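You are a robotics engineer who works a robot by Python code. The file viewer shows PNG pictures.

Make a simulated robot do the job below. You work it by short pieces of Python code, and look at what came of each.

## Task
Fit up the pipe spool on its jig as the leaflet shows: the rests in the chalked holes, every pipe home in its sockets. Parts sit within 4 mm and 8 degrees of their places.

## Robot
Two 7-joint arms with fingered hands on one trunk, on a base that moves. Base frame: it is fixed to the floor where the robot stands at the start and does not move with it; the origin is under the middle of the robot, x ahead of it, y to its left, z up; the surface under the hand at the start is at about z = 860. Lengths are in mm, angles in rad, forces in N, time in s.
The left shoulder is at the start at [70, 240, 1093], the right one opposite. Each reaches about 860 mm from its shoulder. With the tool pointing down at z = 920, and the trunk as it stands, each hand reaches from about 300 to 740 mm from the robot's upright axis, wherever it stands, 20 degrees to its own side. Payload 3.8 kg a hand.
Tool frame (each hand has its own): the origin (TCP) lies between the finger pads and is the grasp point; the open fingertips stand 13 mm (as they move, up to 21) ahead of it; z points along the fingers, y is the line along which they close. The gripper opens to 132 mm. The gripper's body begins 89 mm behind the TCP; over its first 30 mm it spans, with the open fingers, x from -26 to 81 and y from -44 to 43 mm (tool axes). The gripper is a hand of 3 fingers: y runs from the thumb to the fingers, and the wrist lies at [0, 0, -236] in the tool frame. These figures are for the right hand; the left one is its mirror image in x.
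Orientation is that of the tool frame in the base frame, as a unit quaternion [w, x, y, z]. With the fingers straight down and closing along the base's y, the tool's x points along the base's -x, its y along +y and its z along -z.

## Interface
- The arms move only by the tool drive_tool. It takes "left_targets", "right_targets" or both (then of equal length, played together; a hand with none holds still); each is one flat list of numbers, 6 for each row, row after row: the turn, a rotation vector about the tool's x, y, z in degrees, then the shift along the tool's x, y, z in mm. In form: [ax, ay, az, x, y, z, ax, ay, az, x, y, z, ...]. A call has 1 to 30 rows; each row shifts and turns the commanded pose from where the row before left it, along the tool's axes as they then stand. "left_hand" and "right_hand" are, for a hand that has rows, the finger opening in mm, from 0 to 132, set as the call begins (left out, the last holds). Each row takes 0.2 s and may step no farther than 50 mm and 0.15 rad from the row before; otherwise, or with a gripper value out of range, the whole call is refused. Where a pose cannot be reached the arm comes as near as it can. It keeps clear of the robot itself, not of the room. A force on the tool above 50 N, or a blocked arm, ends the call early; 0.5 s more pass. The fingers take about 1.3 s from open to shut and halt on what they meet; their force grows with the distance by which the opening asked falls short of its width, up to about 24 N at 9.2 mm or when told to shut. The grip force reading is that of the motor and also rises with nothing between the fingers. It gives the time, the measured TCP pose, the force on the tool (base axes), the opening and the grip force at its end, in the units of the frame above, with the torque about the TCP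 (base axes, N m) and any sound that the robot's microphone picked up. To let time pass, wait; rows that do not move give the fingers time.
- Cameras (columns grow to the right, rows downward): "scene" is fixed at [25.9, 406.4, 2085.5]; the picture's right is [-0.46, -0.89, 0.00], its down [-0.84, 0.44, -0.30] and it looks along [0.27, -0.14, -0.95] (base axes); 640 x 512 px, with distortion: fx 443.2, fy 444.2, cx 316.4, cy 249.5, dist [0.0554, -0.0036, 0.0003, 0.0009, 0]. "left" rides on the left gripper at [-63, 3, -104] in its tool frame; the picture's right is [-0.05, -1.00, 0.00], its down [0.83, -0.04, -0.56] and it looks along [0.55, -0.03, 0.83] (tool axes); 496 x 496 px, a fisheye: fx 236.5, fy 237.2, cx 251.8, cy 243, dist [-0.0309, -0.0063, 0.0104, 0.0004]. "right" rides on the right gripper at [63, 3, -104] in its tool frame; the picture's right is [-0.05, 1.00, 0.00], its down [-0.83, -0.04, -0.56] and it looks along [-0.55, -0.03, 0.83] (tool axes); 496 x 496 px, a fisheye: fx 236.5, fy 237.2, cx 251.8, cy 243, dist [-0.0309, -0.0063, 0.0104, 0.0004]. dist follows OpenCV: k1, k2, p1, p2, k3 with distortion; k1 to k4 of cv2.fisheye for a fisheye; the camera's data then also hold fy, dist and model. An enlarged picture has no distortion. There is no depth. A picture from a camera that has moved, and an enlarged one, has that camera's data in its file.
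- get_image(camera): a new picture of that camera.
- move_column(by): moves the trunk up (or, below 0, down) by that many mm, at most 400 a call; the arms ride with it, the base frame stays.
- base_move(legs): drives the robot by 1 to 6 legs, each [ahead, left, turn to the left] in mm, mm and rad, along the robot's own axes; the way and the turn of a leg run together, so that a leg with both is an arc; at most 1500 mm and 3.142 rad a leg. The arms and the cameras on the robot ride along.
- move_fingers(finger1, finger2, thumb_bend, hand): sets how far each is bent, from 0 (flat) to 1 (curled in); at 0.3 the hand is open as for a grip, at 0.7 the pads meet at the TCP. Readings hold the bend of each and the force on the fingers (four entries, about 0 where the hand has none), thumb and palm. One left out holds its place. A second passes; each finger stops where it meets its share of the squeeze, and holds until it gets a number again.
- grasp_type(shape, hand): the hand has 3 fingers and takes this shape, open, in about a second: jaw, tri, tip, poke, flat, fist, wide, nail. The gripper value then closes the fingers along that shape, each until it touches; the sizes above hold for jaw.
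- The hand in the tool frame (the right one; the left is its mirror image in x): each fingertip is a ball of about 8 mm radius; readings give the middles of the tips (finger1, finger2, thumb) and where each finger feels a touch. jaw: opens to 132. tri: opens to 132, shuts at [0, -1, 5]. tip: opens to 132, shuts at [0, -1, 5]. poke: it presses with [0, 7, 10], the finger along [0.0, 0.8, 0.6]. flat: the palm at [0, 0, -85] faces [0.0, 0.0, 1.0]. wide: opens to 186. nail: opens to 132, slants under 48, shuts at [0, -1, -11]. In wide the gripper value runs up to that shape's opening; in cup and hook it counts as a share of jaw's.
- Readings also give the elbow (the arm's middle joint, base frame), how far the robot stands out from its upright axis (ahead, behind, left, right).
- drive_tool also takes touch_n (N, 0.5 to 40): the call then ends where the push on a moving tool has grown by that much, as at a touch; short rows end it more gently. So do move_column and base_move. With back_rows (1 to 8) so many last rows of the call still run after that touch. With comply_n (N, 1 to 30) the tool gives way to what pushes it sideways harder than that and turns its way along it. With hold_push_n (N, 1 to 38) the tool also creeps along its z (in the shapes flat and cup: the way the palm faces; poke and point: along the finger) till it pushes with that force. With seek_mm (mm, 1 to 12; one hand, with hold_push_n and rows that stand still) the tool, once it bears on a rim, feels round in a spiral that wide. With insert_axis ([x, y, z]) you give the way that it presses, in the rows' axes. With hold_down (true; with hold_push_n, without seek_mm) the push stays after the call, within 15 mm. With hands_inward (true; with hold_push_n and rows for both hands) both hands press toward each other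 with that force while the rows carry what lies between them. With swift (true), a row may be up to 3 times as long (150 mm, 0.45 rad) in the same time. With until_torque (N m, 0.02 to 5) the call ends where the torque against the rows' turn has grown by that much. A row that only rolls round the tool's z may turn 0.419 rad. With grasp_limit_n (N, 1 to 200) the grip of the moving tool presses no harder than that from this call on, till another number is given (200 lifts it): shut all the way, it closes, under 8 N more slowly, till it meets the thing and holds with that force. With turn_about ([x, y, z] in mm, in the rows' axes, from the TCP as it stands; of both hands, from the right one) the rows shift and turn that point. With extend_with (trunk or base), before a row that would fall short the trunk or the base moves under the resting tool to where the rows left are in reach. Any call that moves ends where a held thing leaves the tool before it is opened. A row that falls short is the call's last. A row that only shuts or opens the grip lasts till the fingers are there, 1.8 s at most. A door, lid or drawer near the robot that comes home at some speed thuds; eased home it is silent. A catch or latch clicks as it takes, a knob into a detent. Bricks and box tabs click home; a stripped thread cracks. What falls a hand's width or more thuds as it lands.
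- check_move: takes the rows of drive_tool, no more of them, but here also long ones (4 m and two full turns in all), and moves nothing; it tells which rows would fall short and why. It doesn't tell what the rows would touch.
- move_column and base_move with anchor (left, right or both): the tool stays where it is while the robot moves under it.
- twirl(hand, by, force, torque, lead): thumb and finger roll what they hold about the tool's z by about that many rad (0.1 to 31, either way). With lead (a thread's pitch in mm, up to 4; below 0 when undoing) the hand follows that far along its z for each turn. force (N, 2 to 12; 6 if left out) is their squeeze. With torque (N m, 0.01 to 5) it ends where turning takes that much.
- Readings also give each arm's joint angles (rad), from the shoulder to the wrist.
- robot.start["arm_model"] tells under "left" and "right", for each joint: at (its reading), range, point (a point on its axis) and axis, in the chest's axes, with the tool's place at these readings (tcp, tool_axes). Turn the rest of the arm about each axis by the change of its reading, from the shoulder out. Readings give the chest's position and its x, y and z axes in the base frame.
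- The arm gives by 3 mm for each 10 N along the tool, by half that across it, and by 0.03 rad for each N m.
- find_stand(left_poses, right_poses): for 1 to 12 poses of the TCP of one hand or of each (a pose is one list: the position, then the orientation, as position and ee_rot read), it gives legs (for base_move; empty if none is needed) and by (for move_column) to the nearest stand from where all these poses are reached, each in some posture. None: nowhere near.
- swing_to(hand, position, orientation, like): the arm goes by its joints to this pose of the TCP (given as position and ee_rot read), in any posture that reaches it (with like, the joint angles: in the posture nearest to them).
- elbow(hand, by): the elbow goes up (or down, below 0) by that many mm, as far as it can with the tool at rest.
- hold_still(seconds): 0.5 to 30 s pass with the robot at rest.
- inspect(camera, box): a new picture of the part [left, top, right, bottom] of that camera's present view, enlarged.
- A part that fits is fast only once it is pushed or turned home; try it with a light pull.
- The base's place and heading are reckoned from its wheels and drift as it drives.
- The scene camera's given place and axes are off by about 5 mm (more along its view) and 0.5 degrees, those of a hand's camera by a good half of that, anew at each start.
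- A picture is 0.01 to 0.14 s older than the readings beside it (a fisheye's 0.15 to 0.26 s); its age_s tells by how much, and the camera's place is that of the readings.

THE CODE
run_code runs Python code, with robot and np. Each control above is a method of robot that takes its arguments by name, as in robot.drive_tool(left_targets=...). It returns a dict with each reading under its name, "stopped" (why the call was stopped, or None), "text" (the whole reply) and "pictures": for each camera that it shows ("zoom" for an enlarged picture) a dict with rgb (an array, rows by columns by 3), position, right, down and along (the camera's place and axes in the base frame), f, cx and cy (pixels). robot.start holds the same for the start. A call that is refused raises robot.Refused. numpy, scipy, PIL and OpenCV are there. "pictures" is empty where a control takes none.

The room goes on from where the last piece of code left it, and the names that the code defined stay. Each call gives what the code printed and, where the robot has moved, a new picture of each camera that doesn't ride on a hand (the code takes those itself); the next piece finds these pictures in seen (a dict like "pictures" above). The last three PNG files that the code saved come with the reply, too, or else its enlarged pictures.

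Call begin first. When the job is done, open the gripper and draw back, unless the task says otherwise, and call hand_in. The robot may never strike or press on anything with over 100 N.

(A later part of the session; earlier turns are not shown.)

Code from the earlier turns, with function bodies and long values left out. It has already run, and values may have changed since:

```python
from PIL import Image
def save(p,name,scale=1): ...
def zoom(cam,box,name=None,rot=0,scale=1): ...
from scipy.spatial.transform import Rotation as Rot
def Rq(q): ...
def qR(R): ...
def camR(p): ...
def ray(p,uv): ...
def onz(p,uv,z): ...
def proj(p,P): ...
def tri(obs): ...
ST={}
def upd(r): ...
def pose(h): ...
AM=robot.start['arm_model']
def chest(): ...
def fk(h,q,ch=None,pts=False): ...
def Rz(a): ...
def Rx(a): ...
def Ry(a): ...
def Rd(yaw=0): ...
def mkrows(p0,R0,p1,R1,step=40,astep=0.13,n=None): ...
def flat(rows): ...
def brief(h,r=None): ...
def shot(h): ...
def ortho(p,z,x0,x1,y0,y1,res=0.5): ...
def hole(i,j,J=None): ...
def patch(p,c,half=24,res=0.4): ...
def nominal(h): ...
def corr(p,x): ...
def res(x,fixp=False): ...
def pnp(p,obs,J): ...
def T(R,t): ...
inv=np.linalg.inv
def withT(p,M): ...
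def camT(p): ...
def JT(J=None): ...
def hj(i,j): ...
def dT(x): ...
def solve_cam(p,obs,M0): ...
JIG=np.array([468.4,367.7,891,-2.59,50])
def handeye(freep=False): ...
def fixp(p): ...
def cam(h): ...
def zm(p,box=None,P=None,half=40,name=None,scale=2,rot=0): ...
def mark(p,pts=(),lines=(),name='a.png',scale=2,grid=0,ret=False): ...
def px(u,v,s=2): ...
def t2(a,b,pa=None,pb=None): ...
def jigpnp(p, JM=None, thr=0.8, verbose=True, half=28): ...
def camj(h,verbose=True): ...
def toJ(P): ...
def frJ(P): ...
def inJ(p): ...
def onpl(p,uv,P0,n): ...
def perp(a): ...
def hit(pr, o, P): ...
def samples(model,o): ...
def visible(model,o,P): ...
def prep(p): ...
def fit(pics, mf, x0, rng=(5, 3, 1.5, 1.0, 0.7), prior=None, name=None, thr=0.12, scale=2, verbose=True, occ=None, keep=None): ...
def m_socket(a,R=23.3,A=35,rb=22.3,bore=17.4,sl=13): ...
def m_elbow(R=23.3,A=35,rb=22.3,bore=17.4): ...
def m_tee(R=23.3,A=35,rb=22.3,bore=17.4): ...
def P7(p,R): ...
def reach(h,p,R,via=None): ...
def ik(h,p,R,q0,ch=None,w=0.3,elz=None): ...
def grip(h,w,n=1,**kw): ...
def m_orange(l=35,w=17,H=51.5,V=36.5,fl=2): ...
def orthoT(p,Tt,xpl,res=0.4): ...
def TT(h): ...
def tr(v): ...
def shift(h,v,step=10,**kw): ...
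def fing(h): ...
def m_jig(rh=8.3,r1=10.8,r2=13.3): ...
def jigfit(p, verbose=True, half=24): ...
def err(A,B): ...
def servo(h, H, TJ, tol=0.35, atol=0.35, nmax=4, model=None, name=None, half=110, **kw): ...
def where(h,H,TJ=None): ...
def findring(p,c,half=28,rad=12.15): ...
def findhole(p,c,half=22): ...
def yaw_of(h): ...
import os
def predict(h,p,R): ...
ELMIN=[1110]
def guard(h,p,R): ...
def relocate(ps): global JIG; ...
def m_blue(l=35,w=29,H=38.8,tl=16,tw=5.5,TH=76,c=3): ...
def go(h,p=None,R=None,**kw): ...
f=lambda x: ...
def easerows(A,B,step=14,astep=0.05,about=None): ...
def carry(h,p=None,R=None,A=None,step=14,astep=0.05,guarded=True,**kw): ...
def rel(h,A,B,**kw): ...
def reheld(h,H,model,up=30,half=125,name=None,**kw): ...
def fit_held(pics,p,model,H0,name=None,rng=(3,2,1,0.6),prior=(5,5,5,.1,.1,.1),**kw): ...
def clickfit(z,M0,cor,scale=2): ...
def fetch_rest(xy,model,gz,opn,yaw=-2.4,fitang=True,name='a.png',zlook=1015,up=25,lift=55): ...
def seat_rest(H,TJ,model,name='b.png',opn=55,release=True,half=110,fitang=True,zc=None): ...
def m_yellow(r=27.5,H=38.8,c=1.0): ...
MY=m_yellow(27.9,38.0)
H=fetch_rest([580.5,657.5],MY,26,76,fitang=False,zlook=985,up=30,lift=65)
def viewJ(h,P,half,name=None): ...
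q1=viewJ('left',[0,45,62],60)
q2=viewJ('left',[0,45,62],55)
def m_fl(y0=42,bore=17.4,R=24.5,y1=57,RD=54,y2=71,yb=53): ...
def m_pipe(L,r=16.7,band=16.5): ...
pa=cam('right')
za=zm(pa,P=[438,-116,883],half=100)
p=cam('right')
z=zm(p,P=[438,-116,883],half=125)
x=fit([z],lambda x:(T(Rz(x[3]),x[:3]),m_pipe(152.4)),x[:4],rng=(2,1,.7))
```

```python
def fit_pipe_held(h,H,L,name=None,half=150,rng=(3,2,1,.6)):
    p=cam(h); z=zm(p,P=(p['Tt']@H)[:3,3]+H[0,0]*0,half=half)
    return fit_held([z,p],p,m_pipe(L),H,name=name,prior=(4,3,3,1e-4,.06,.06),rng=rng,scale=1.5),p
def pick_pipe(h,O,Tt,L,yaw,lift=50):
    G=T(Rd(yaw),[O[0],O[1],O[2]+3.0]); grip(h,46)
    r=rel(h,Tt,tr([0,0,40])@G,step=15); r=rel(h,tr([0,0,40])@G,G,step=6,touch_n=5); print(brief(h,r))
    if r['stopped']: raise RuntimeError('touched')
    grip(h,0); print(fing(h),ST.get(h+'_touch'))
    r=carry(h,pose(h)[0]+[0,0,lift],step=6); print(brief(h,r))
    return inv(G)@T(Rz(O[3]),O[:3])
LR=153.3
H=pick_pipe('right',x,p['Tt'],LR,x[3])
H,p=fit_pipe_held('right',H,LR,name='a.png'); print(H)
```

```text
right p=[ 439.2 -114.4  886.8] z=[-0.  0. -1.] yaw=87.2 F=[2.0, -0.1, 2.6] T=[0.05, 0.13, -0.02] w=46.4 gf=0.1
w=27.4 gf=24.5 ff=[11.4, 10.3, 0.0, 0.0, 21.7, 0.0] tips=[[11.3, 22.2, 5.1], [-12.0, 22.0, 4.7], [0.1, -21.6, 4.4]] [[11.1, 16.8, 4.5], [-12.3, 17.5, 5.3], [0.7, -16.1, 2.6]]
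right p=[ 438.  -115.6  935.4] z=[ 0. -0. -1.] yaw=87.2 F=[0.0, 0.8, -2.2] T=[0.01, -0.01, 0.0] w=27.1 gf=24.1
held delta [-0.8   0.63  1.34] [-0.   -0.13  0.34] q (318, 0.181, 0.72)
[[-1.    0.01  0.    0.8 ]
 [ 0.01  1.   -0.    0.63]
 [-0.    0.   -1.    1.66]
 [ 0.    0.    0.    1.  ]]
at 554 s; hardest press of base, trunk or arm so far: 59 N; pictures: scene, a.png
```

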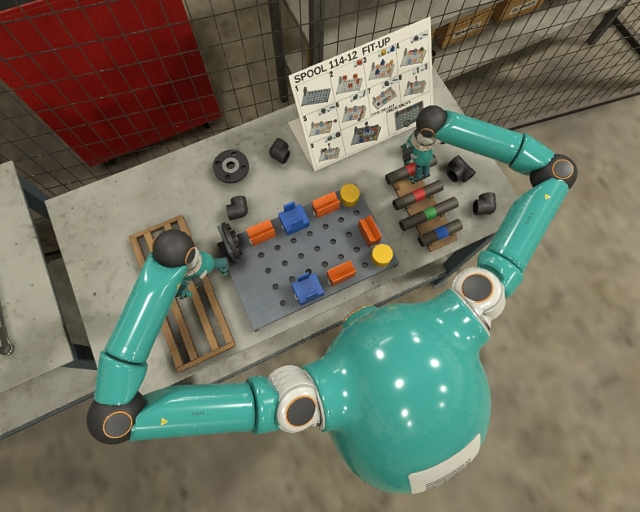

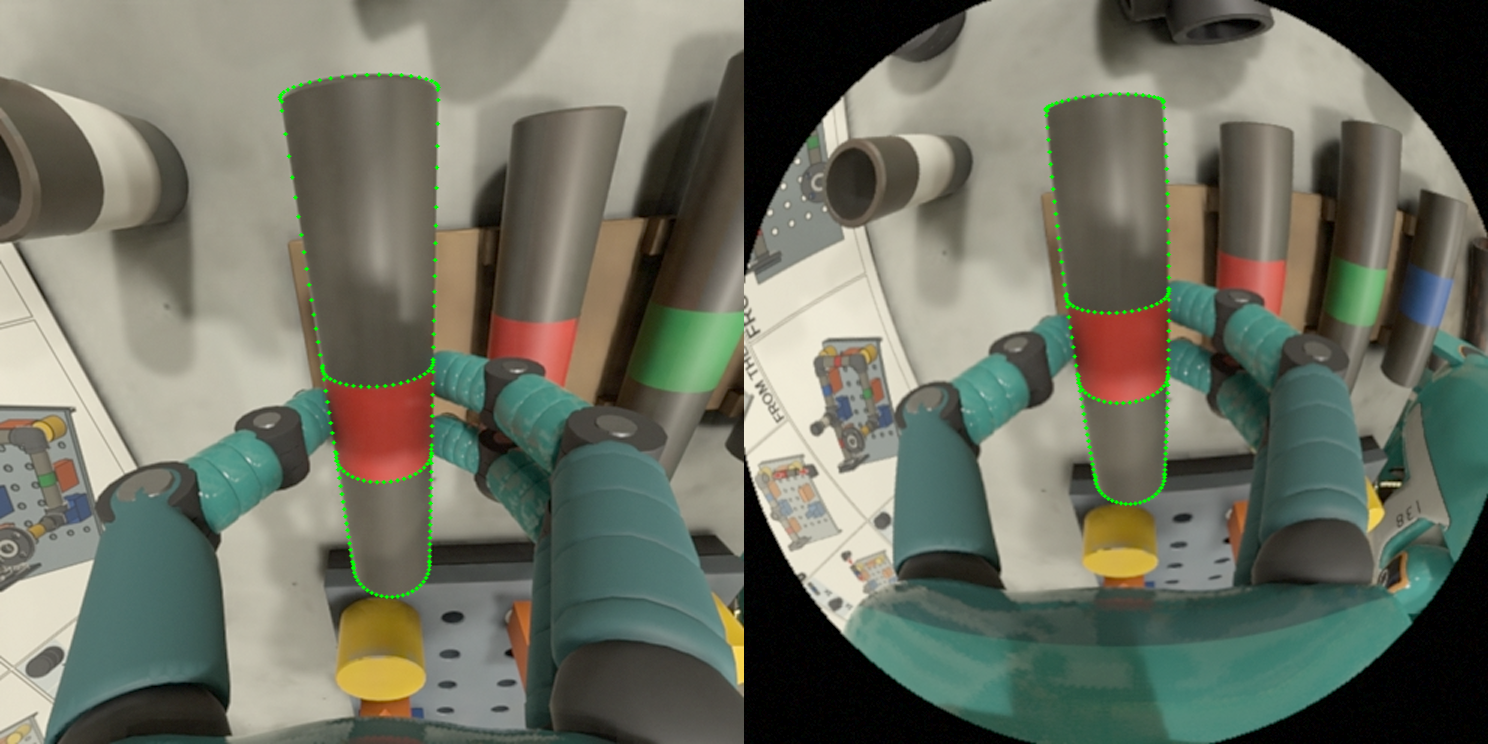

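```python
AX=62.0
r=carry('right',[430,-110,1003],step=8)
TJ=T(Rz(90),[0,-45,AX]); G=JT()@tr([0,-5,50])@TJ@inv(H)
r=carry('right',G[:3,3],G[:3,:3]); print(brief('right',r),ST['right_joint angles'],ST['right_elbow'])
H,p=fit_pipe_held('right',H,LR)
Jp=jigfit(p); r=rel('right',p['Tt'],Jp@tr([0,0,25])@TJ@inv(H),step=5,touch_n=5)
p,Jp,H=servo('right',H,tr([0,0,8])@TJ,tol=0.7,atol=0.4,nmax=3)
save(p,'a.png',2)
```

```text
right p=[ 463.1  324.4 1006.5] z=[-0.01  0.   -1.  ] yaw=87.4 F=[-0.1, 0.4, -3.5] T=[0.02, -0.01, 0.02] w=27.2 gf=24.2 [2.194, 0.374, -1.199, 1.14, 1.719, -1.752, -1.824] [348.0, 53.1, 1182.3]
held delta [-0.   -0.23  0.21] [-0.   -0.81 -0.  ] q (335, 0.155, 0.7)
jig n 10 res 0.07 d at tcp [ 0.47 -1.   -0.3 ]
jig n 8 res 0.05 d at tcp [ 0.6   0.02 -0.06]
 err [ 0.34  0.19 17.69] [-0.32 -0.24 -0.09]
 err [-0.08 -0.54 -0.27] [-0.    0.22 -0.1 ]
at 567 s; hardest press of base, trunk or arm so far: 59 N; pictures: scene, a.png
```

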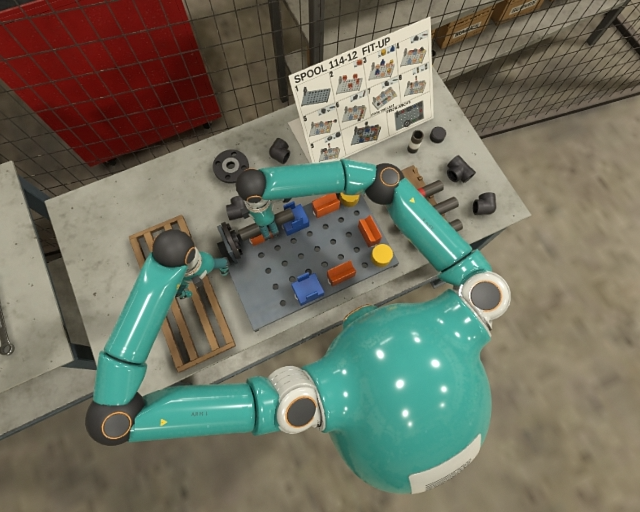

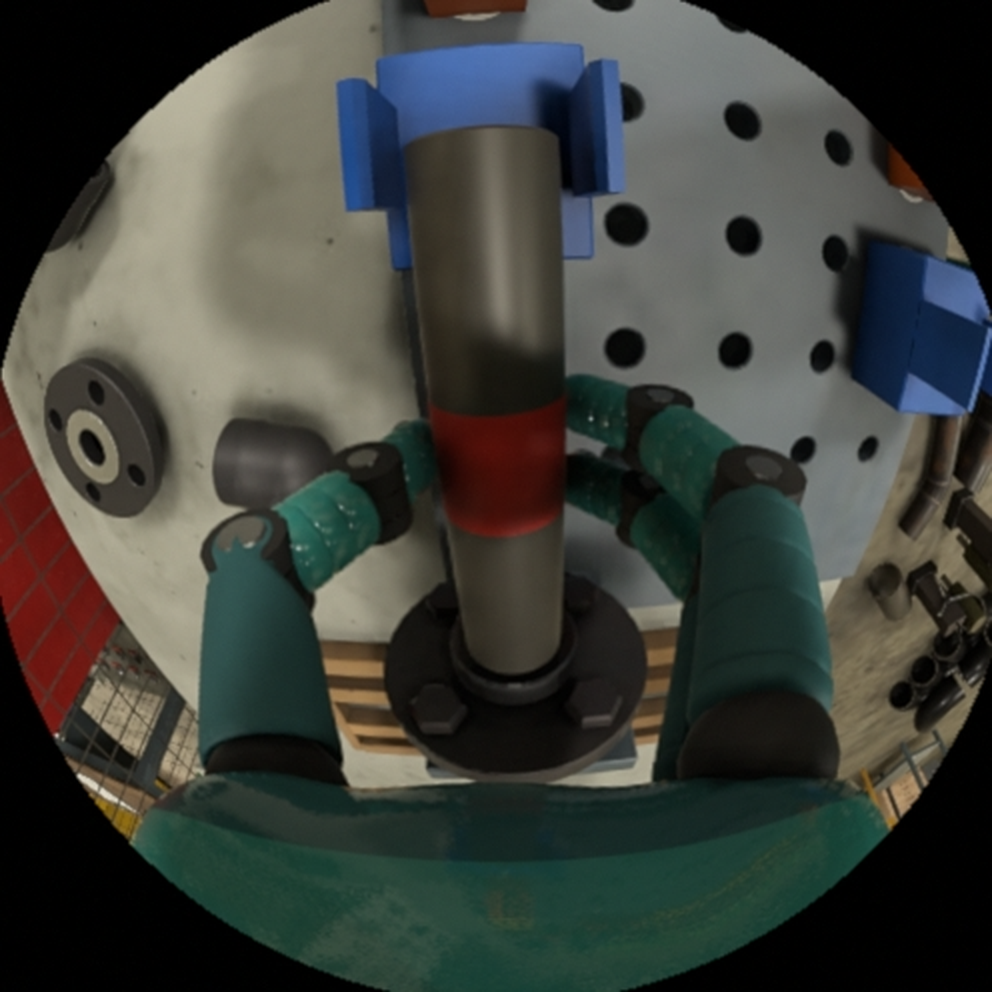

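```python
def jdir(v): return Rz(JIG[3])@np.array(v,float)
def extra(r): return [l for l in r['text'].split('\n') if not l.startswith(('left','right','clock','trunk','robot x','stands','chest'))]
r=shift('right',[0,0,-12],step=1,touch_n=3); print(brief('right',r)[:140],fing('right'))
H,p=fit_pipe_held('right',H,LR); Jp=jigfit(p); print(err(inv(Jp)@p['Tt']@H,TJ),ST['right_mean force'])
r=shift('right',jdir([0,27,0]),step=1.5,touch_n=8); print(brief('right',r)[:140],extra(r))
H,p=fit_pipe_held('right',H,LR,name='a.png'); Jp=jigfit(p); print(err(inv(Jp)@p['Tt']@H,T(Rz(90),[0,-25,AX])),ST['right_mean force'])
```

```text
right p=[466.9 328.8 955.8] z=[-0.01 -0.02 -1.  ] yaw=87.4 F=[-0.9, -0.6, -1.3] T=[0.02, 0.0, 0.03] w=27.2 gf=24.1 STOP: stopped in row 12 ( w=27.2 gf=24.1 ff=[11.6, 11.8, 0.0, 0.0, 22.7, 0.1] tips=[[11.3, 22.2, 5.1], [-12.0, 22.0, 4.7], [0.1, -21.6, 4.4]]
held delta [-0.05 -0.06  0.13] [ 0.   -0.08 -0.01] q (339, 0.198, 0.73)
jig n 7 res 0.05 d at tcp [ 0.43 -0.28  0.07]
(array([ 0.78, -0.62,  0.03]), array([ 0.13,  0.13, -0.08])) [-0.59, -0.14, -2.1]
right p=[467.5 349.5 956.1] z=[-0.01 -0.02 -1.  ] yaw=87.4 F=[-0.6, -1.3, -3.2] T=[-0.02, -0.01, -0.02] w=27.3 gf=24.1 STOP: stopped in row  ['hardest press of base, trunk or arm so far: 59 N', 'stops so far: 1', "stopped in row 19 (right hand): the force on the tool changed by as much as was asked; the commanded pose now lies on the row's line, as far along as the tool got"]
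held delta [-0.13 -0.32  0.08] [-0.    0.02  0.04] q (296, 0.216, 0.66)
jig n 7 res 0.06 d at tcp [ 0.93 -0.96 -0.24]
(array([0.79, 0.14, 0.02]), array([-0.01, -0.06, -0.1 ])) [-0.7, -2.59, -2.34]
at 575 s; hardest press of base, trunk or arm so far: 59 N; pictures: scene, a.png
```

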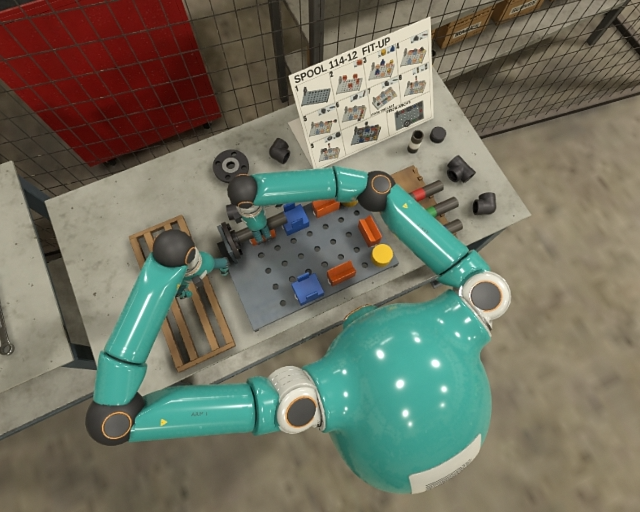

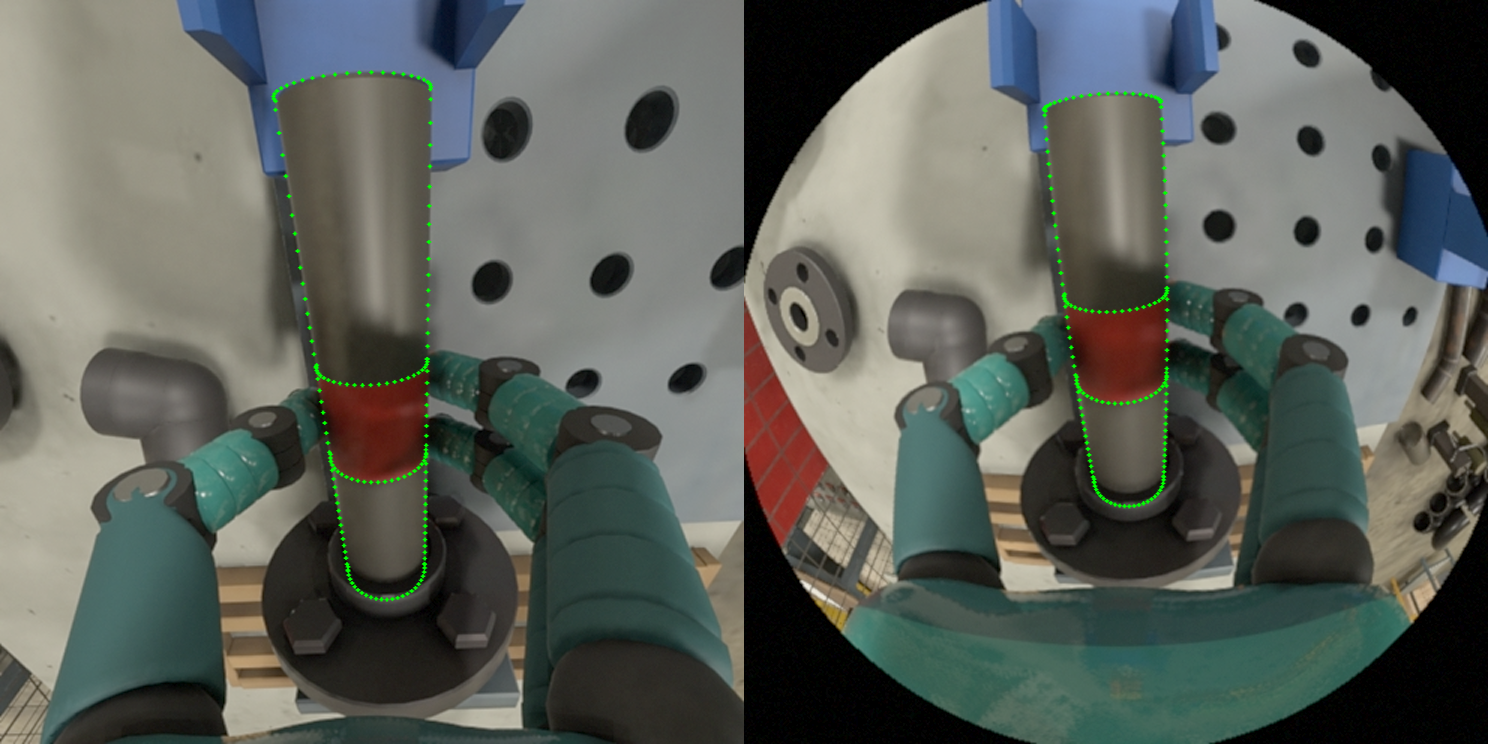

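```python
TH_=T(Rz(90),[0,-25,AX])
r=shift('right',jdir([0,6,0]),step=1,touch_n=12); print(brief('right',r)[:140],extra(r)[1:])
p,Jp,W=where('right',H,TH_)
r=shift('right',jdir([0,-4,0]),step=0.7,touch_n=6); print(brief('right',r)[:140],extra(r)[1:])
p,Jp,W=where('right',H,TH_)
r=shift('right',jdir([0,9,0]),step=1,touch_n=10); print(brief('right',r)[:140],extra(r)[1:])
H,p=fit_pipe_held('right',H,LR,name='a.png'); Jp=jigfit(p); print(err(inv(Jp)@p['Tt']@H,TH_),ST['right_mean force'])
os.remove('a.png'); Image.new('RGB',(8,8)).save('z.png')
```

```text
right p=[467.9 349.7 956.1] z=[-0.   -0.02 -1.  ] yaw=87.4 F=[-2.9, -5.1, -1.7] T=[-0.01, 0.01, 0.01] w=27.5 gf=23.8 STOP: stopped in row 7  ['stops so far: 1', "stopped in row 7 (right hand): the force on the tool changed by as much as was asked; the commanded pose now lies on the row's line, as far along as the tool got"]
 at [1.   0.35 0.09] [-0.12 -0.16 -0.07] F [-2.93, -5.4, -2.89] T [-0.02, 0.02, 0.01]
right p=[467.5 348.3 955.4] z=[ 0.   -0.02 -1.  ] yaw=87.4 F=[-1.5, 1.2, -2.4] T=[-0.02, 0.04, 0.01] w=27.5 gf=23.7 ['stops so far: 1']
 at [ 1.19 -0.65 -0.42] [ 0.1  -0.11  0.01] F [-1.05, 0.16, -2.78] T [0.0, 0.06, 0.03]
right p=[468.  349.  954.4] z=[-0.   -0.02 -1.  ] yaw=87.3 F=[-0.7, -3.1, -3.5] T=[-0.01, 0.01, 0.07] w=27.5 gf=23.8 STOP: stopped in row 9  ['stops so far: 1', "stopped in row 9 (right hand): the force on the tool changed by as much as was asked; the commanded pose now lies on the row's line, as far along as the tool got"]
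held delta [-0.2   0.08  0.05] [0.   0.15 0.01] q (307, 0.189, 0.67)
jig n 7 res 0.05 d at tcp [ 0.45 -0.01  0.36]
(array([ 0.85,  0.03, -0.48]), array([-0.06, -0.06, -0.15])) [-1.19, -3.2, -3.04]
at 583 s; hardest press of base, trunk or arm so far: 59 N; pictures: scene, z.png
```

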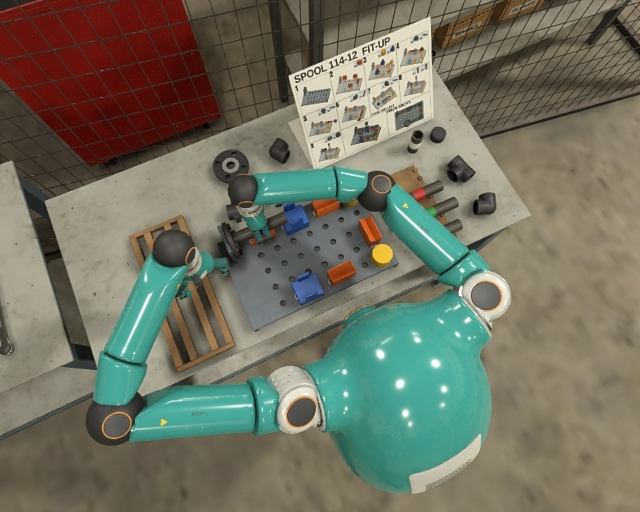

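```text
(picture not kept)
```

```python
grip('right',50); shift('right',[0,0,30],step=8); r=go('right',[440,280,1050]); r=go('right',[380,-100,1050],Rd(0))
def Gtee(phi,side,d=17):
    s,c=np.sin(np.radians(phi)),np.cos(np.radians(phi)); u=np.array([0,s,c]); x=np.array([0,c,-s])*(1 if side=='b' else -1); z=-u
    return T(np.array([x,np.cross(z,x),z]).T,u*(d+4.5))
def chest_at(bx,by,hd=0,dz=0):
    cp,cR=chest(); b=ST['robot x, y, heading']; R=Rz(hd)
    return R@(cp-[b[0],b[1],0])+[bx,by,dz],R@cR
def iktrack(h,q,A,B,ch,n=8):
    rv=Rot.from_matrix(A[:3,:3].T@B[:3,:3]).as_rotvec(); worst=0;m=9;elm=1e9
    rg=np.array(AM[h]['range'])
    for k in range(1,n+1):
        q,e,el=ik(h,A[:3,3]+(B[:3,3]-A[:3,3])*k/n,A[:3,:3]@Rot.from_rotvec(rv*k/n).as_matrix(),q,ch); worst=max(worst,e); m=min(m,np.minimum(q-rg[:,0],rg[:,1]-q).min()); elm=min(elm,el[2])
    return q,worst,m,el,elm
WT=T(Rz(11),[387,-274,882]); q0=np.array(ST['right_joint angles']); A0=TT('right'); print(q0)
for phi in (20,30,45):
  for side in 'bn':
    Gp=WT@Gtee(phi,side); q,e,m,el,elm=iktrack('right',q0,A0,Gp,chest()); print(phi,side,'pick',q,round(e,1),round(m,2),el)
    if e>1: continue
    for sg in (-1,1):
        n_=np.array([sg,0,0.]); b_=np.array([0,0,1.]); WP=JT()@T(np.array([np.cross(b_,n_),b_,n_]).T,[-200,-70,62]); Gq=WP@Gtee(phi,side)
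        for bx,by in ([(-300,250),(-350,400),(-300,100)] if sg<0 else [(-39,225),(-39,60)]):
            b=ST['robot x, y, heading']; A=tr([bx-b[0],by-b[1],100])@Gp
            q2,e2,m2,el2,elm2=iktrack('right',q,A,Gq,chest_at(bx,by)); print('     place',sg,bx,by,q2,round(e2,1),round(m2,2),el2)
```

```text
[ 2.07  1.68 -1.22  1.97  1.98 -1.78 -0.75]
20 b pick [ 1.76  1.86 -1.47  2.04  1.43 -1.46  0.43] 0.0 0.28 [ 109.   -316.92 1190.9 ]
     place -1 -300 250 [ 1.55  0.32 -1.13  1.94 -0.09 -1.94  2.98] 0.0 0.02 [ 72.22  34.53 974.07]
     place -1 -350 400 [ 1.42  0.8  -1.02  2.17  0.05 -1.69  2.98] 0.0 0.02 [ -0.18  27.28 994.21]
     place -1 -300 100 [ 1.68 -0.13 -1.08  1.33 -0.17 -1.79  2.98] 0.0 0.02 [ 30.92  27.16 990.14]
     place 1 -39 225 [ 1.83  0.29 -1.24  1.04  2.58 -1.93 -0.18] 0.0 0.07 [ 353.62   45.21 1057.44]
     place 1 -39 60 [ 2.08 -0.24 -1.52  0.23  2.84 -1.99 -0.38] 34.9 0.02 [ 273.53   46.32 1084.67]
20 n pick [ 1.73  1.86 -1.44  2.04  1.43 -1.47 -2.72] 0.0 0.22 [ 108.85 -317.11 1190.28]
     place -1 -300 250 [ 1.82  0.41 -1.38  1.94  0.22 -1.92  0.18] 0.0 0.09 [  97.5    32.49 1059.83]
     place -1 -350 400 [ 1.61  0.88 -1.25  2.17  0.15 -1.67  0.05] 0.0 0.15 [  14.29   22.83 1051.65]
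     place -1 -300 100 [ 2.   -0.02 -1.42  1.34  0.33 -1.76  0.21] 0.0 0.17 [  56.58   27.16 1082.5 ]
     place 1 -39 225 [ 1.6   0.24 -0.82  1.2   2.28 -1.99 -2.98] 22.9 0.02 [337.23  34.16 990.76]
     place 1 -39 60 [ 1.72 -0.2  -0.49  0.74  1.83 -1.99 -2.98] 58.2 0.02 [ 290.6     3.56 1013.8 ]
30 b pick [ 1.74  1.8  -1.47  2.14  1.25 -1.57  0.59] 0.0 0.28 [ 127.   -313.88 1184.71]
     place -1 -300 250 [ 1.61  0.32 -1.04  1.91  0.16 -1.96  2.98] 0.0 0.02 [ 80.82  37.25 996.01]
     place -1 -350 400 [ 1.52  0.83 -0.99  2.13  0.34 -1.7   2.98] 0.0 0.02 [  11.44   28.47 1027.51]
     place -1 -300 100 [ 1.77 -0.11 -1.03  1.3   0.08 -1.81  2.98] 0.0 0.02 [  41.72   28.53 1019.35]
     place 1 -39 225 [ 1.86  0.34 -1.19  1.18  2.46 -1.86 -0.12] 0.0 0.14 [ 357.89   33.15 1074.26]
     place 1 -39 60 [ 2.17 -0.27 -1.56  0.19  2.79 -1.98 -0.42] 23.3 0.02 [ 263.6    58.05 1102.84]
30 n pick [ 1.74  1.81 -1.47  2.14  1.25 -1.57 -2.55] 0.0 0.18 [ 126.9  -313.97 1184.47]
     place -1 -300 250 [ 1.92  0.46 -1.35  1.92  0.51 -1.84  0.22] 0.0 0.17 [ 101.47   28.11 1098.26]
     place -1 -350 400 [ 1.73  0.92 -1.24  2.13  0.45 -1.62  0.04] 0.0 0.25 [  18.94   22.71 1088.77]
     place -1 -300 100 [ 2.09  0.02 -1.4   1.31  0.59 -1.69  0.2 ] 0.0 0.25 [  60.15   23.98 1114.59]
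     place 1 -39 225 [ 1.65  0.25 -0.81  1.27  2.18 -1.99 -2.98] 15.8 0.02 [ 343.1    35.69 1007.96]
     place 1 -39 60 [ 1.78 -0.2  -0.52  0.8   1.74 -1.99 -2.98] 51.6 0.02 [ 293.63    6.36 1028.23]
45 b pick [ 1.7   1.67 -1.5   2.23  1.01 -1.79  0.79] 0.0 0.2 [ 164.76 -304.57 1166.22]
     place -1 -300 250 [ 1.71  0.35 -0.93  1.79  0.52 -1.96  2.98] 0.0 0.02 [  91.43   39.02 1031.7 ]
     place -1 -350 400 [ 1.72  0.89 -1.04  1.98  0.78 -1.64  2.98] 0.0 0.02 [  22.36   30.06 1088.89]
     place -1 -300 100 [ 1.92 -0.06 -0.98  1.18  0.47 -1.78  2.98] 0.0 0.02 [  53.45   29.26 1068.59]
     place 1 -39 225 [ 1.9   0.39 -1.12  1.38  2.27 -1.79  0.  ] 0.0 0.03 [ 361.01   20.69 1093.99]
     place 1 -39 60 [ 2.27 -0.3  -1.47  0.19  2.56 -1.95 -0.43] 4.5 0.02 [ 249.16   71.35 1128.1 ]
45 n pick [ 1.76  1.67 -1.58  2.23  1.02 -1.77 -2.34] 0.0 0.09 [ 165.72 -303.19 1170.87]
     place -1 -300 250 [ 2.02  0.51 -1.3   1.8   0.87 -1.71  0.15] 0.0 0.06 [ 101.09   20.59 1136.57]
     place -1 -350 400 [ 1.85  0.94 -1.22  1.99  0.85 -1.54 -0.07] 0.0 0.1 [  20.97   26.69 1127.33]
     place -1 -300 100 [ 2.18  0.05 -1.35  1.19  0.91 -1.58  0.08] 0.0 0.04 [  60.12   21.08 1146.01]
     place 1 -39 225 [ 1.72  0.27 -0.81  1.39  2.04 -1.99 -2.98] 2.7 0.02 [ 349.51   38.98 1032.34]
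     place 1 -39 60 [ 1.85 -0.19 -0.58  0.9   1.63 -1.99 -2.98] 39.5 0.02 [ 295.35   12.15 1049.27]
at 590 s; hardest press of base, trunk or arm so far: 59 N; pictures: scene
```

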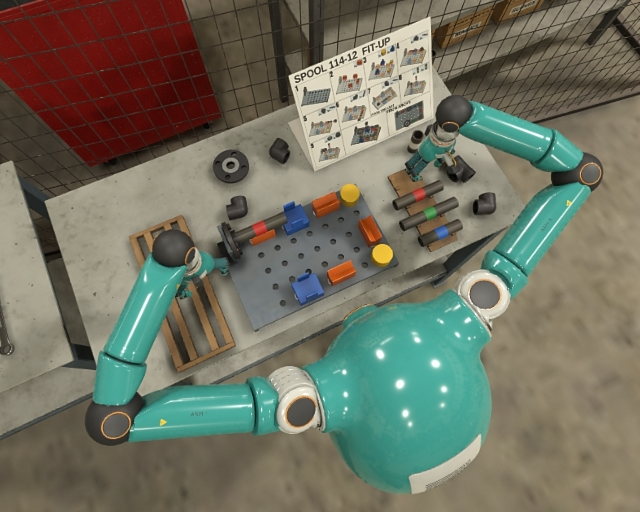

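```python
def m_socket(a,R=23.3,A=36.4,rb=22.2,bore=17.2,sl=13,ch=0.8):
    a=np.array(a,float)
    return [('cyl',a*(A-sl),a*(A-ch*0.5),R,{'c0':0,'n':8}),('cyl',a*0,a*(A-sl),rb,{'c0':0,'c1':0,'n':8}),('circ',a*A,a,bore)]
def m_elbow(R=23.3,A=36.4,rb=22.2,bore=17.2): return m_socket([1,0,0],R,A,rb,bore)+m_socket([0,1,0],R,A,rb,bore)+[('sph',[0,0,0],rb)]
def m_tee(R=23.3,A=36.4,rb=22.2,bore=17.2): return m_socket([1,0,0],R,A,rb,bore)+m_socket([-1,0,0],R,A,rb,bore)+m_socket([0,1,0],R,A,rb,bore)
r=go('right',[350,-265,1000],Rd(0),hand=110); pa=cam('right'); za=zm(pa,P=WT[:3,3],half=60)
Gp=WT@Gtee(35,'b'); pre=Gp@tr([0,0,-70])
r=go('right',pre[:3,3]+[0,0,30],pre[:3,:3]); r=go('right',pre[:3,3],pre[:3,:3]); print(ST['right_joint angles'],ST['right_elbow'])
p=cam('right'); z=zm(p,P=WT[:3,3],half=70)
x=fit([za,z],lambda x:(T(Rz(x[3]),x[:3]),m_tee(*x[4:])),[387,-274,882,11,23.3,36.4,22.2,17.2],rng=(5,3,2,1,.6),name='a.png',scale=1.5,thr=0.08,prior=[9,9,9,9,1,1,1,.5])
```

```text
[1.763, 1.726, -1.295, 2.232, 1.309, -1.834, 0.698] [150.6, -305.3, 1187.2]
fit [388.9, -272.85, 884.07, 10.52, 22.69, 36.76, 21.68, 18.28] n [204, 161] med 0.121 in 0.82
at 596 s; hardest press of base, trunk or arm so far: 59 N; pictures: scene, a.png
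```

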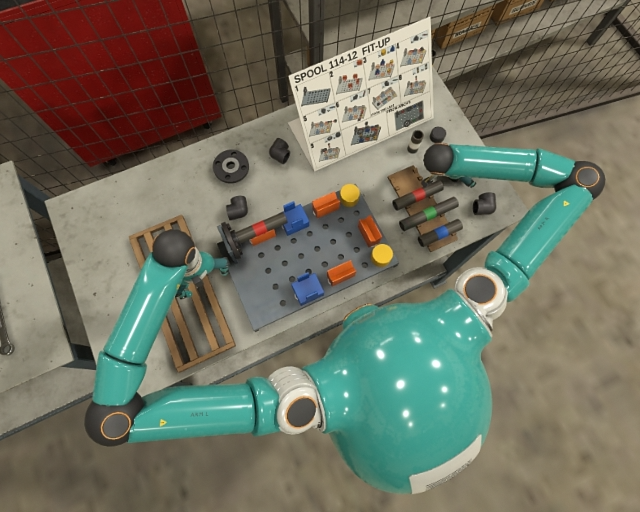

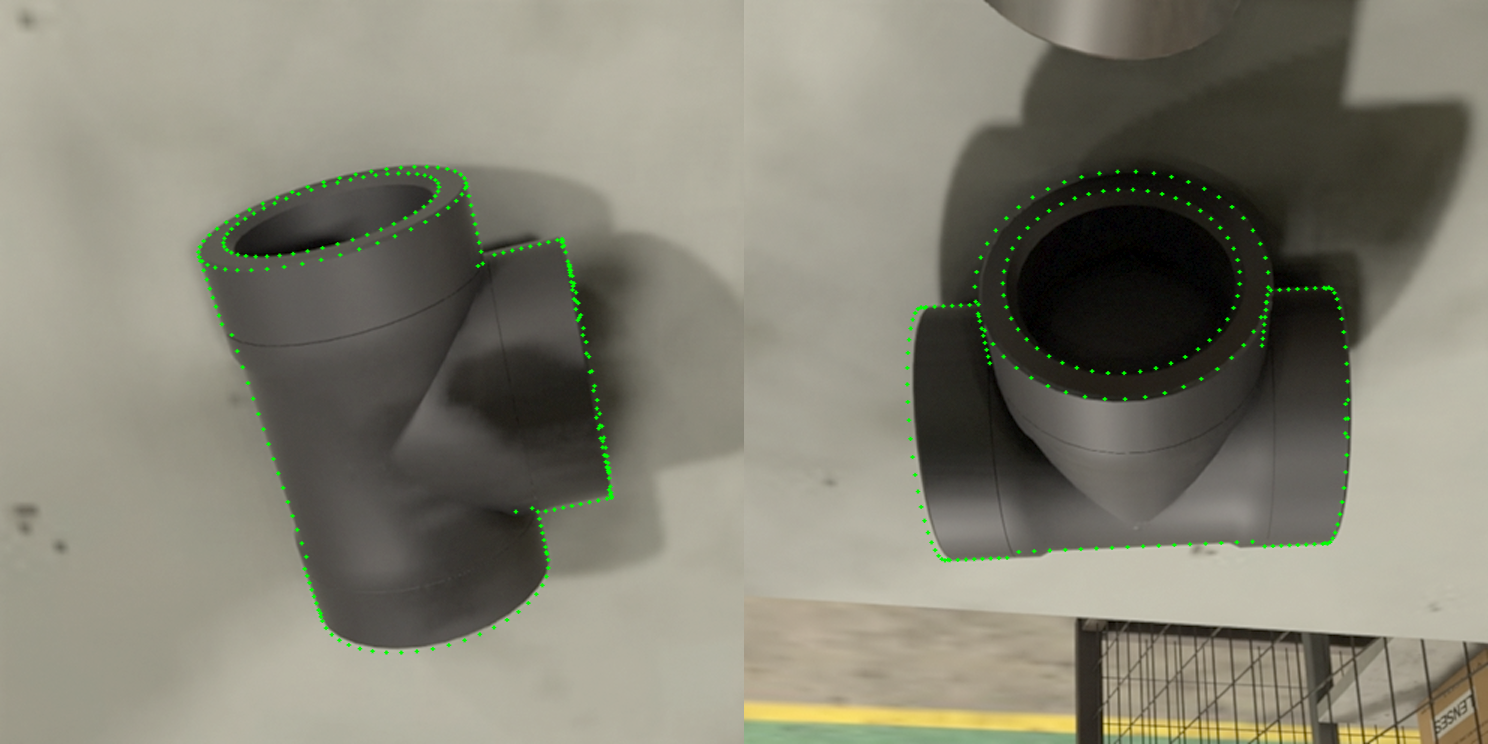

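```python
x=fit([z],lambda x:(T(Rz(x[3]),x[:3]),m_tee(23,*x[4:])),[388.7,-273,883,10.5,36.4,22,16.9],rng=(2,1,.6),thr=0.08,prior=[9,9,9,9,1,1,.5])
x2=fit([za],lambda x:(T(Rz(x[3]),x[:3]),m_tee(23,*x[4:])),[388.7,-273,883,10.5,36.4,22,16.9],rng=(2,1,.6),thr=0.08,prior=[9,9,9,9,1,1,.5])
MT=m_tee(23,36.4,22,17); ME=m_elbow(23,36.4,22,17)
x=fit([z],lambda x:(T(Rz(x[3]),x[:3]),MT),x[:4],rng=(1,.6),thr=0.08,name='a.png',scale=1.5)
WT=T(Rz(x[3]),x[:3]); Gp=WT@Gtee(35,'b',16.5); grip('right',92)
r=rel('right',p['Tt'],Gp@tr([0,0,-25]),step=10,touch_n=5); p=cam('right'); z=zm(p,P=WT[:3,3],half=90)
x=fit([z],lambda x:(T(Rz(x[3]),x[:3]),MT),x[:4],rng=(2,1,.6),thr=0.08)
WT=T(Rz(x[3]),x[:3]); Gp=WT@Gtee(35,'b',16.5)
r=rel('right',p['Tt'],Gp,step=4,touch_n=5); print(brief('right',r),ST['right_joint angles'],ST['right_elbow'])
p=cam('right'); z=zm(p,P=WT[:3,3],half=110); W=p['Tt']@fit_held([z],p,MT,inv(p['Tt'])@WT,thr=0.08,name='b.png',prior=(3,3,3,1e-3,1e-3,.03)); print(err(inv(W)@p['Tt'],Gtee(35,'b',16.5)))
```

```text
fit [389.92, -274.02, 883.02, 10.8, 36.7, 21.93, 18.63] n [201] med 0.072 in 0.91
fit [389.87, -273.03, 880.78, 10.66, 36.95, 22.05, 18.59] n [240] med 0.088 in 0.89
fit [389.77, -273.79, 883.13, 10.66] n [172] med 0.075 in 0.84
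fit [390.05, -273.37, 884.19, 10.55] n [177] med 0.09 in 0.87
right p=[ 386.  -262.9  901.5] z=[ 0.1  -0.57 -0.82] yaw=-79.8 F=[-0.7, -0.7, -0.6] T=[0.0, -0.02, -0.02] w=89.8 gf=0.1 [1.62, 1.749, -1.361, 2.164, 1.162, -1.662, 0.667] [140.6, -313.0, 1175.8]
held delta [-1.07 -0.61 -0.34] [-0.    0.01  0.21] q (179, 0.111, 0.87)
(array([-0.17, -0.8 ,  0.37]), array([-0.32, -0.05, -0.41]))
at 602 s; hardest press of base, trunk or arm so far: 59 N; pictures: scene, a.png, b.png
```

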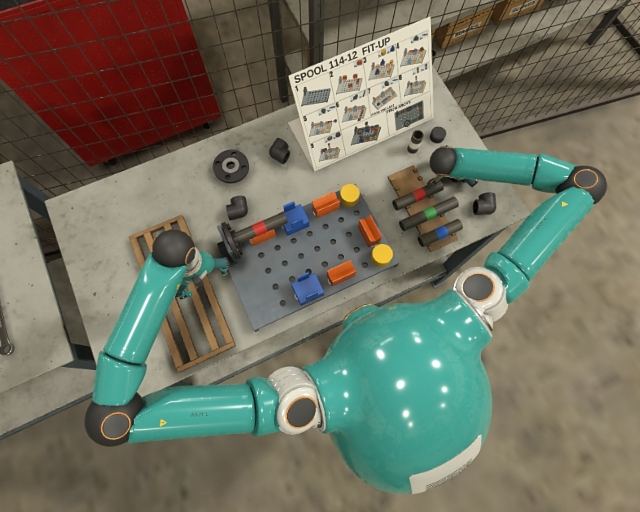

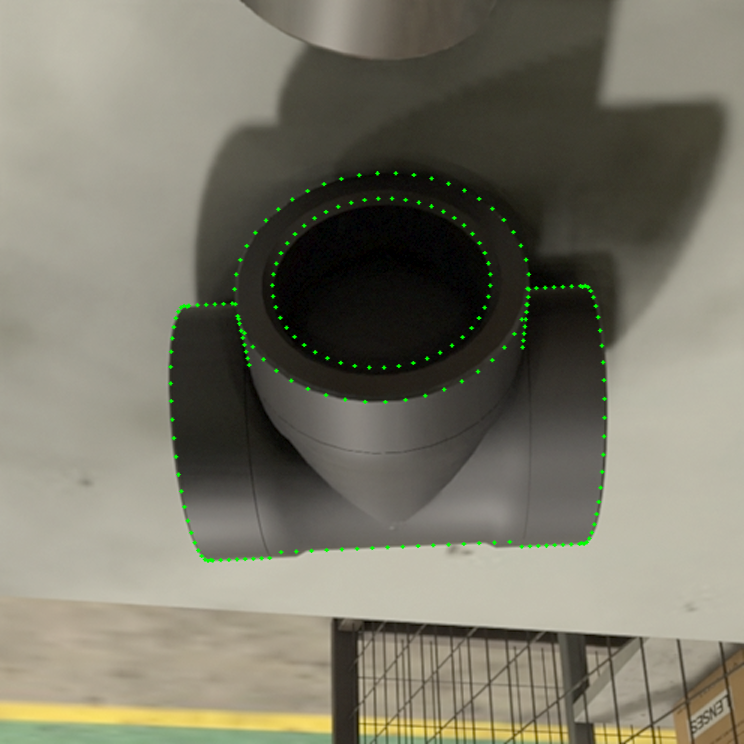

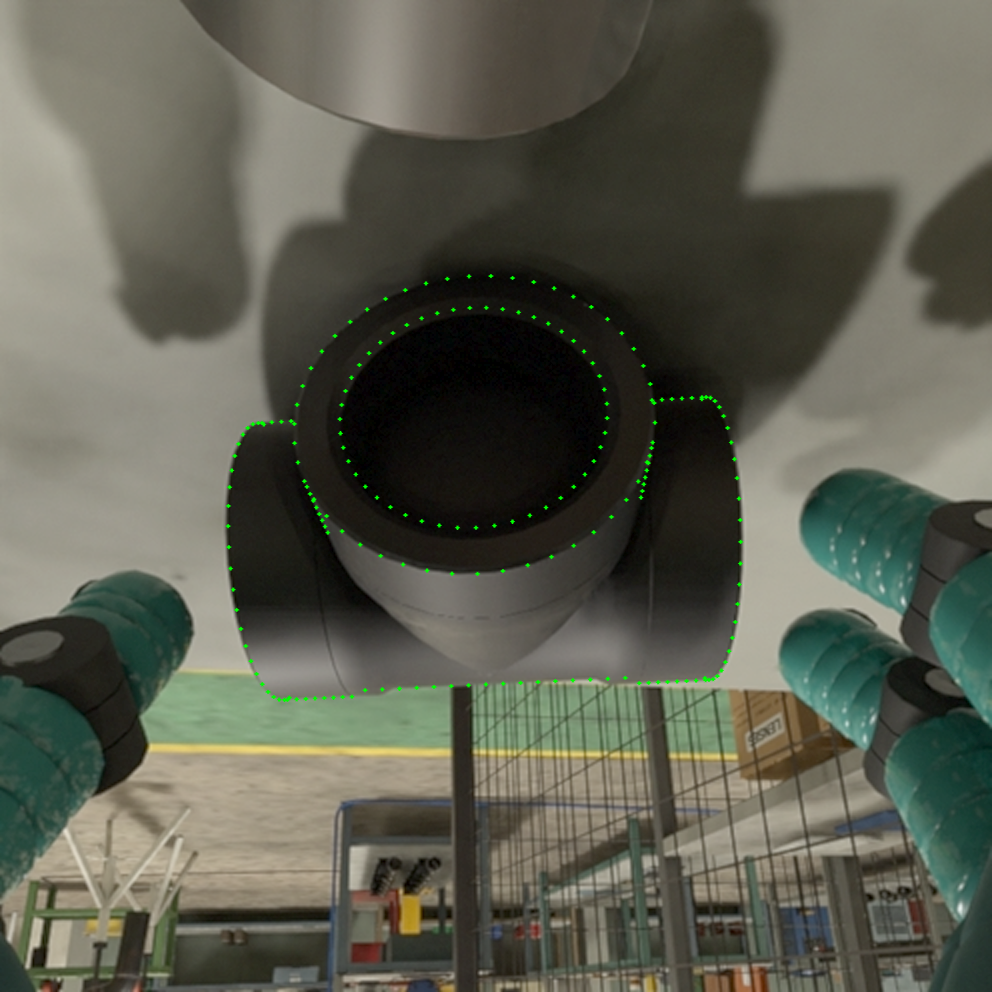

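```python
MT=m_tee(23,36.8,22,18.6); ME=m_elbow(23,36.8,22,18.6)
H=inv(p['Tt'])@W
grip('right',0); print(fing('right'),ST.get('right_touch'))
r=carry('right',pose('right')[0]+[0,0,25],step=4); print(brief('right',r))
H,p=reheld('right',H,MT,up=0,half=110,name='a.png',thr=0.08); print(err(inv(H),Gtee(35,'b',16.5)))
upd(robot.hold_still(seconds=3)); H,p=reheld('right',H,MT,up=0,half=110,name='a.png',thr=0.08); print(fing('right'))
```

```text
w=65.7 gf=24.0 ff=[11.4, 11.9, 0.0, 0.0, 22.0, 0.0] tips=[[12.2, 41.2, 5.7], [-11.9, 40.7, 4.2], [-0.1, -43.1, 4.5]] [[12.1, 36.0, 2.7], [-11.8, 36.1, 4.9], [-0.3, -36.9, 0.5]]
right p=[ 386.8 -262.9  926.8] z=[ 0.1  -0.57 -0.82] yaw=-79.6 F=[0.1, -0.3, -5.8] T=[0.04, 0.0, 0.0] w=65.7 gf=23.9
held delta [-0.72  0.92 -0.57] [ 3.4   0.12 -0.35] q (182, 0.081, 0.95)
(array([ 0.45, -0.66,  0.3 ]), array([-3.72, -0.18, -0.06]))
held delta [ 0.   -0.01 -0.01] [ 0.03 -0.04  0.02] q (181, 0.084, 0.97)
w=65.7 gf=23.8 ff=[11.0, 12.3, 0.0, 0.0, 23.4, 0.1] tips=[[12.2, 41.2, 5.7], [-11.9, 40.7, 4.2], [-0.1, -43.1, 4.5]]
at 611 s; hardest press of base, trunk or arm so far: 59 N; pictures: scene, a.png
```

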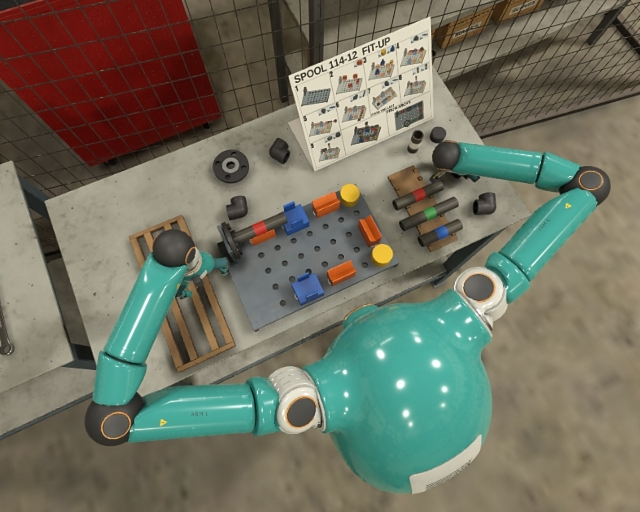

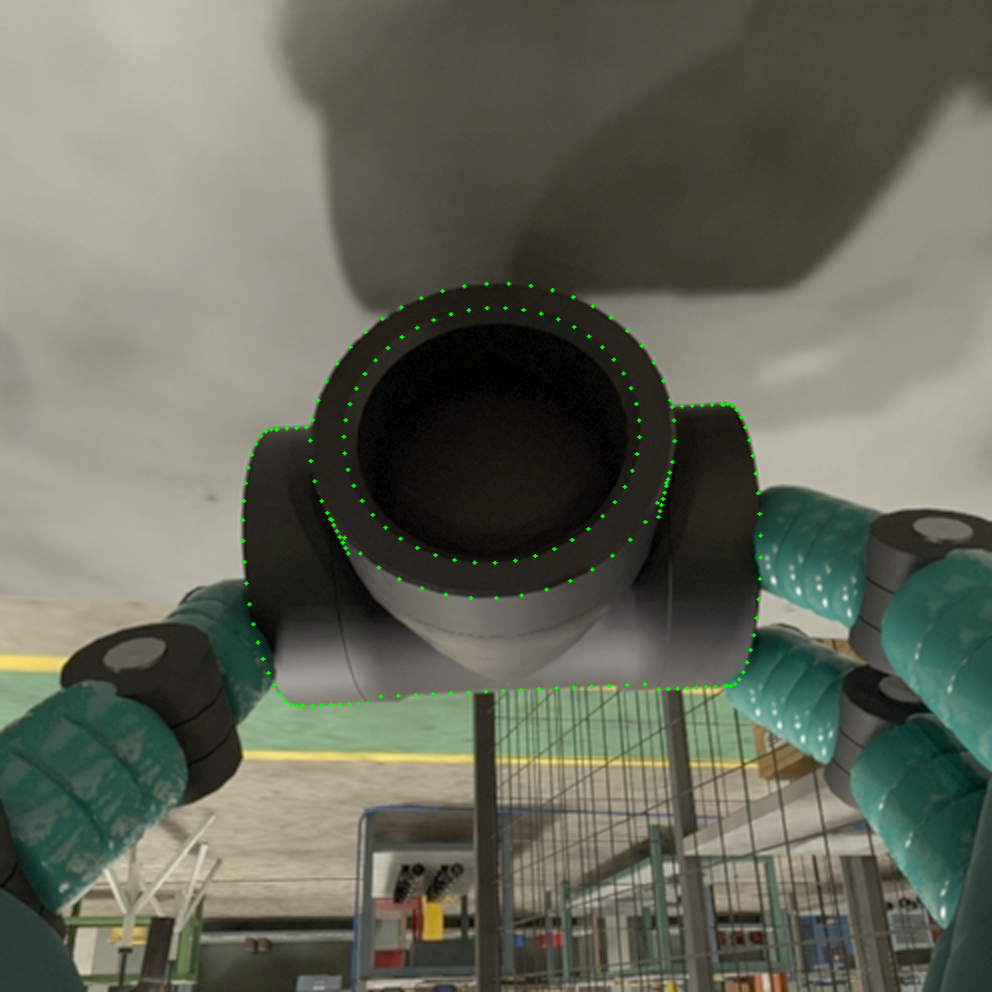

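```python
W=p['Tt']@H
ELMIN[0]=1050
for a in (45,90):
    Wn=T(Rz(10.5)@Rx(a),W[:3,3]+[0,0,5]); G=Wn@inv(H)
    r=carry('right',G[:3,3],G[:3,:3]); print(brief('right',r),ST['right_joint angles'],ST['right_elbow'])
    H,p=reheld('right',H,MT,up=0,half=110,name='a.png',thr=0.08,rng=(4,3,2,1,.6)); print(err(inv(H),Gtee(35,'b',16.5)))
upd(robot.hold_still(seconds=4)); H,p=reheld('right',H,MT,up=0,half=110,name='a.png',thr=0.08); print(fing('right'))
```

```text
right p=[ 389.4 -279.4  933.1] z=[-0.02  0.11 -0.99] yaw=-79.5 F=[-0.5, -0.2, -6.1] T=[-0.03, 0.03, 0.03] w=65.7 gf=24.7 [1.614, 1.901, -1.304, 1.655, 1.962, -1.449, -0.052] [94.9, -316.8, 1194.0]
held delta [-0.16 -1.31  0.6 ] [-3.48  0.16 -0.13] q (184, 0.076, 0.95)
(array([ 0.54, -0.37,  0.44]), array([-0.28, -0.3 ,  0.05]))
right p=[ 393.4 -289.6  923.4] z=[-0.14  0.81 -0.58] yaw=-79.7 F=[0.5, -0.3, -4.8] T=[-0.1, -0.03, 0.0] w=65.6 gf=24.2 [1.459, 1.477, -1.513, 0.579, 2.756, -2.021, -0.703] [200.4, -292.8, 1112.4]
held delta [-0.43 -1.96  1.2 ] [-6.15  0.91 -0.56] q (181, 0.09, 0.92)
(array([ 0.57, -0.24,  0.62]), array([ 5.87, -1.21,  0.59]))
held delta [-0.03 -0.05 -0.06] [ 0.02  0.11 -0.03] q (178, 0.086, 0.93)
w=65.6 gf=24.1 ff=[12.0, 11.9, 0.1, 0.0, 23.4, 0.0] tips=[[12.2, 41.2, 5.7], [-11.9, 40.7, 4.2], [-0.1, -43.1, 4.5]]
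at 625 s; hardest press of base, trunk or arm so far: 59 N; pictures: scene, a.png
```

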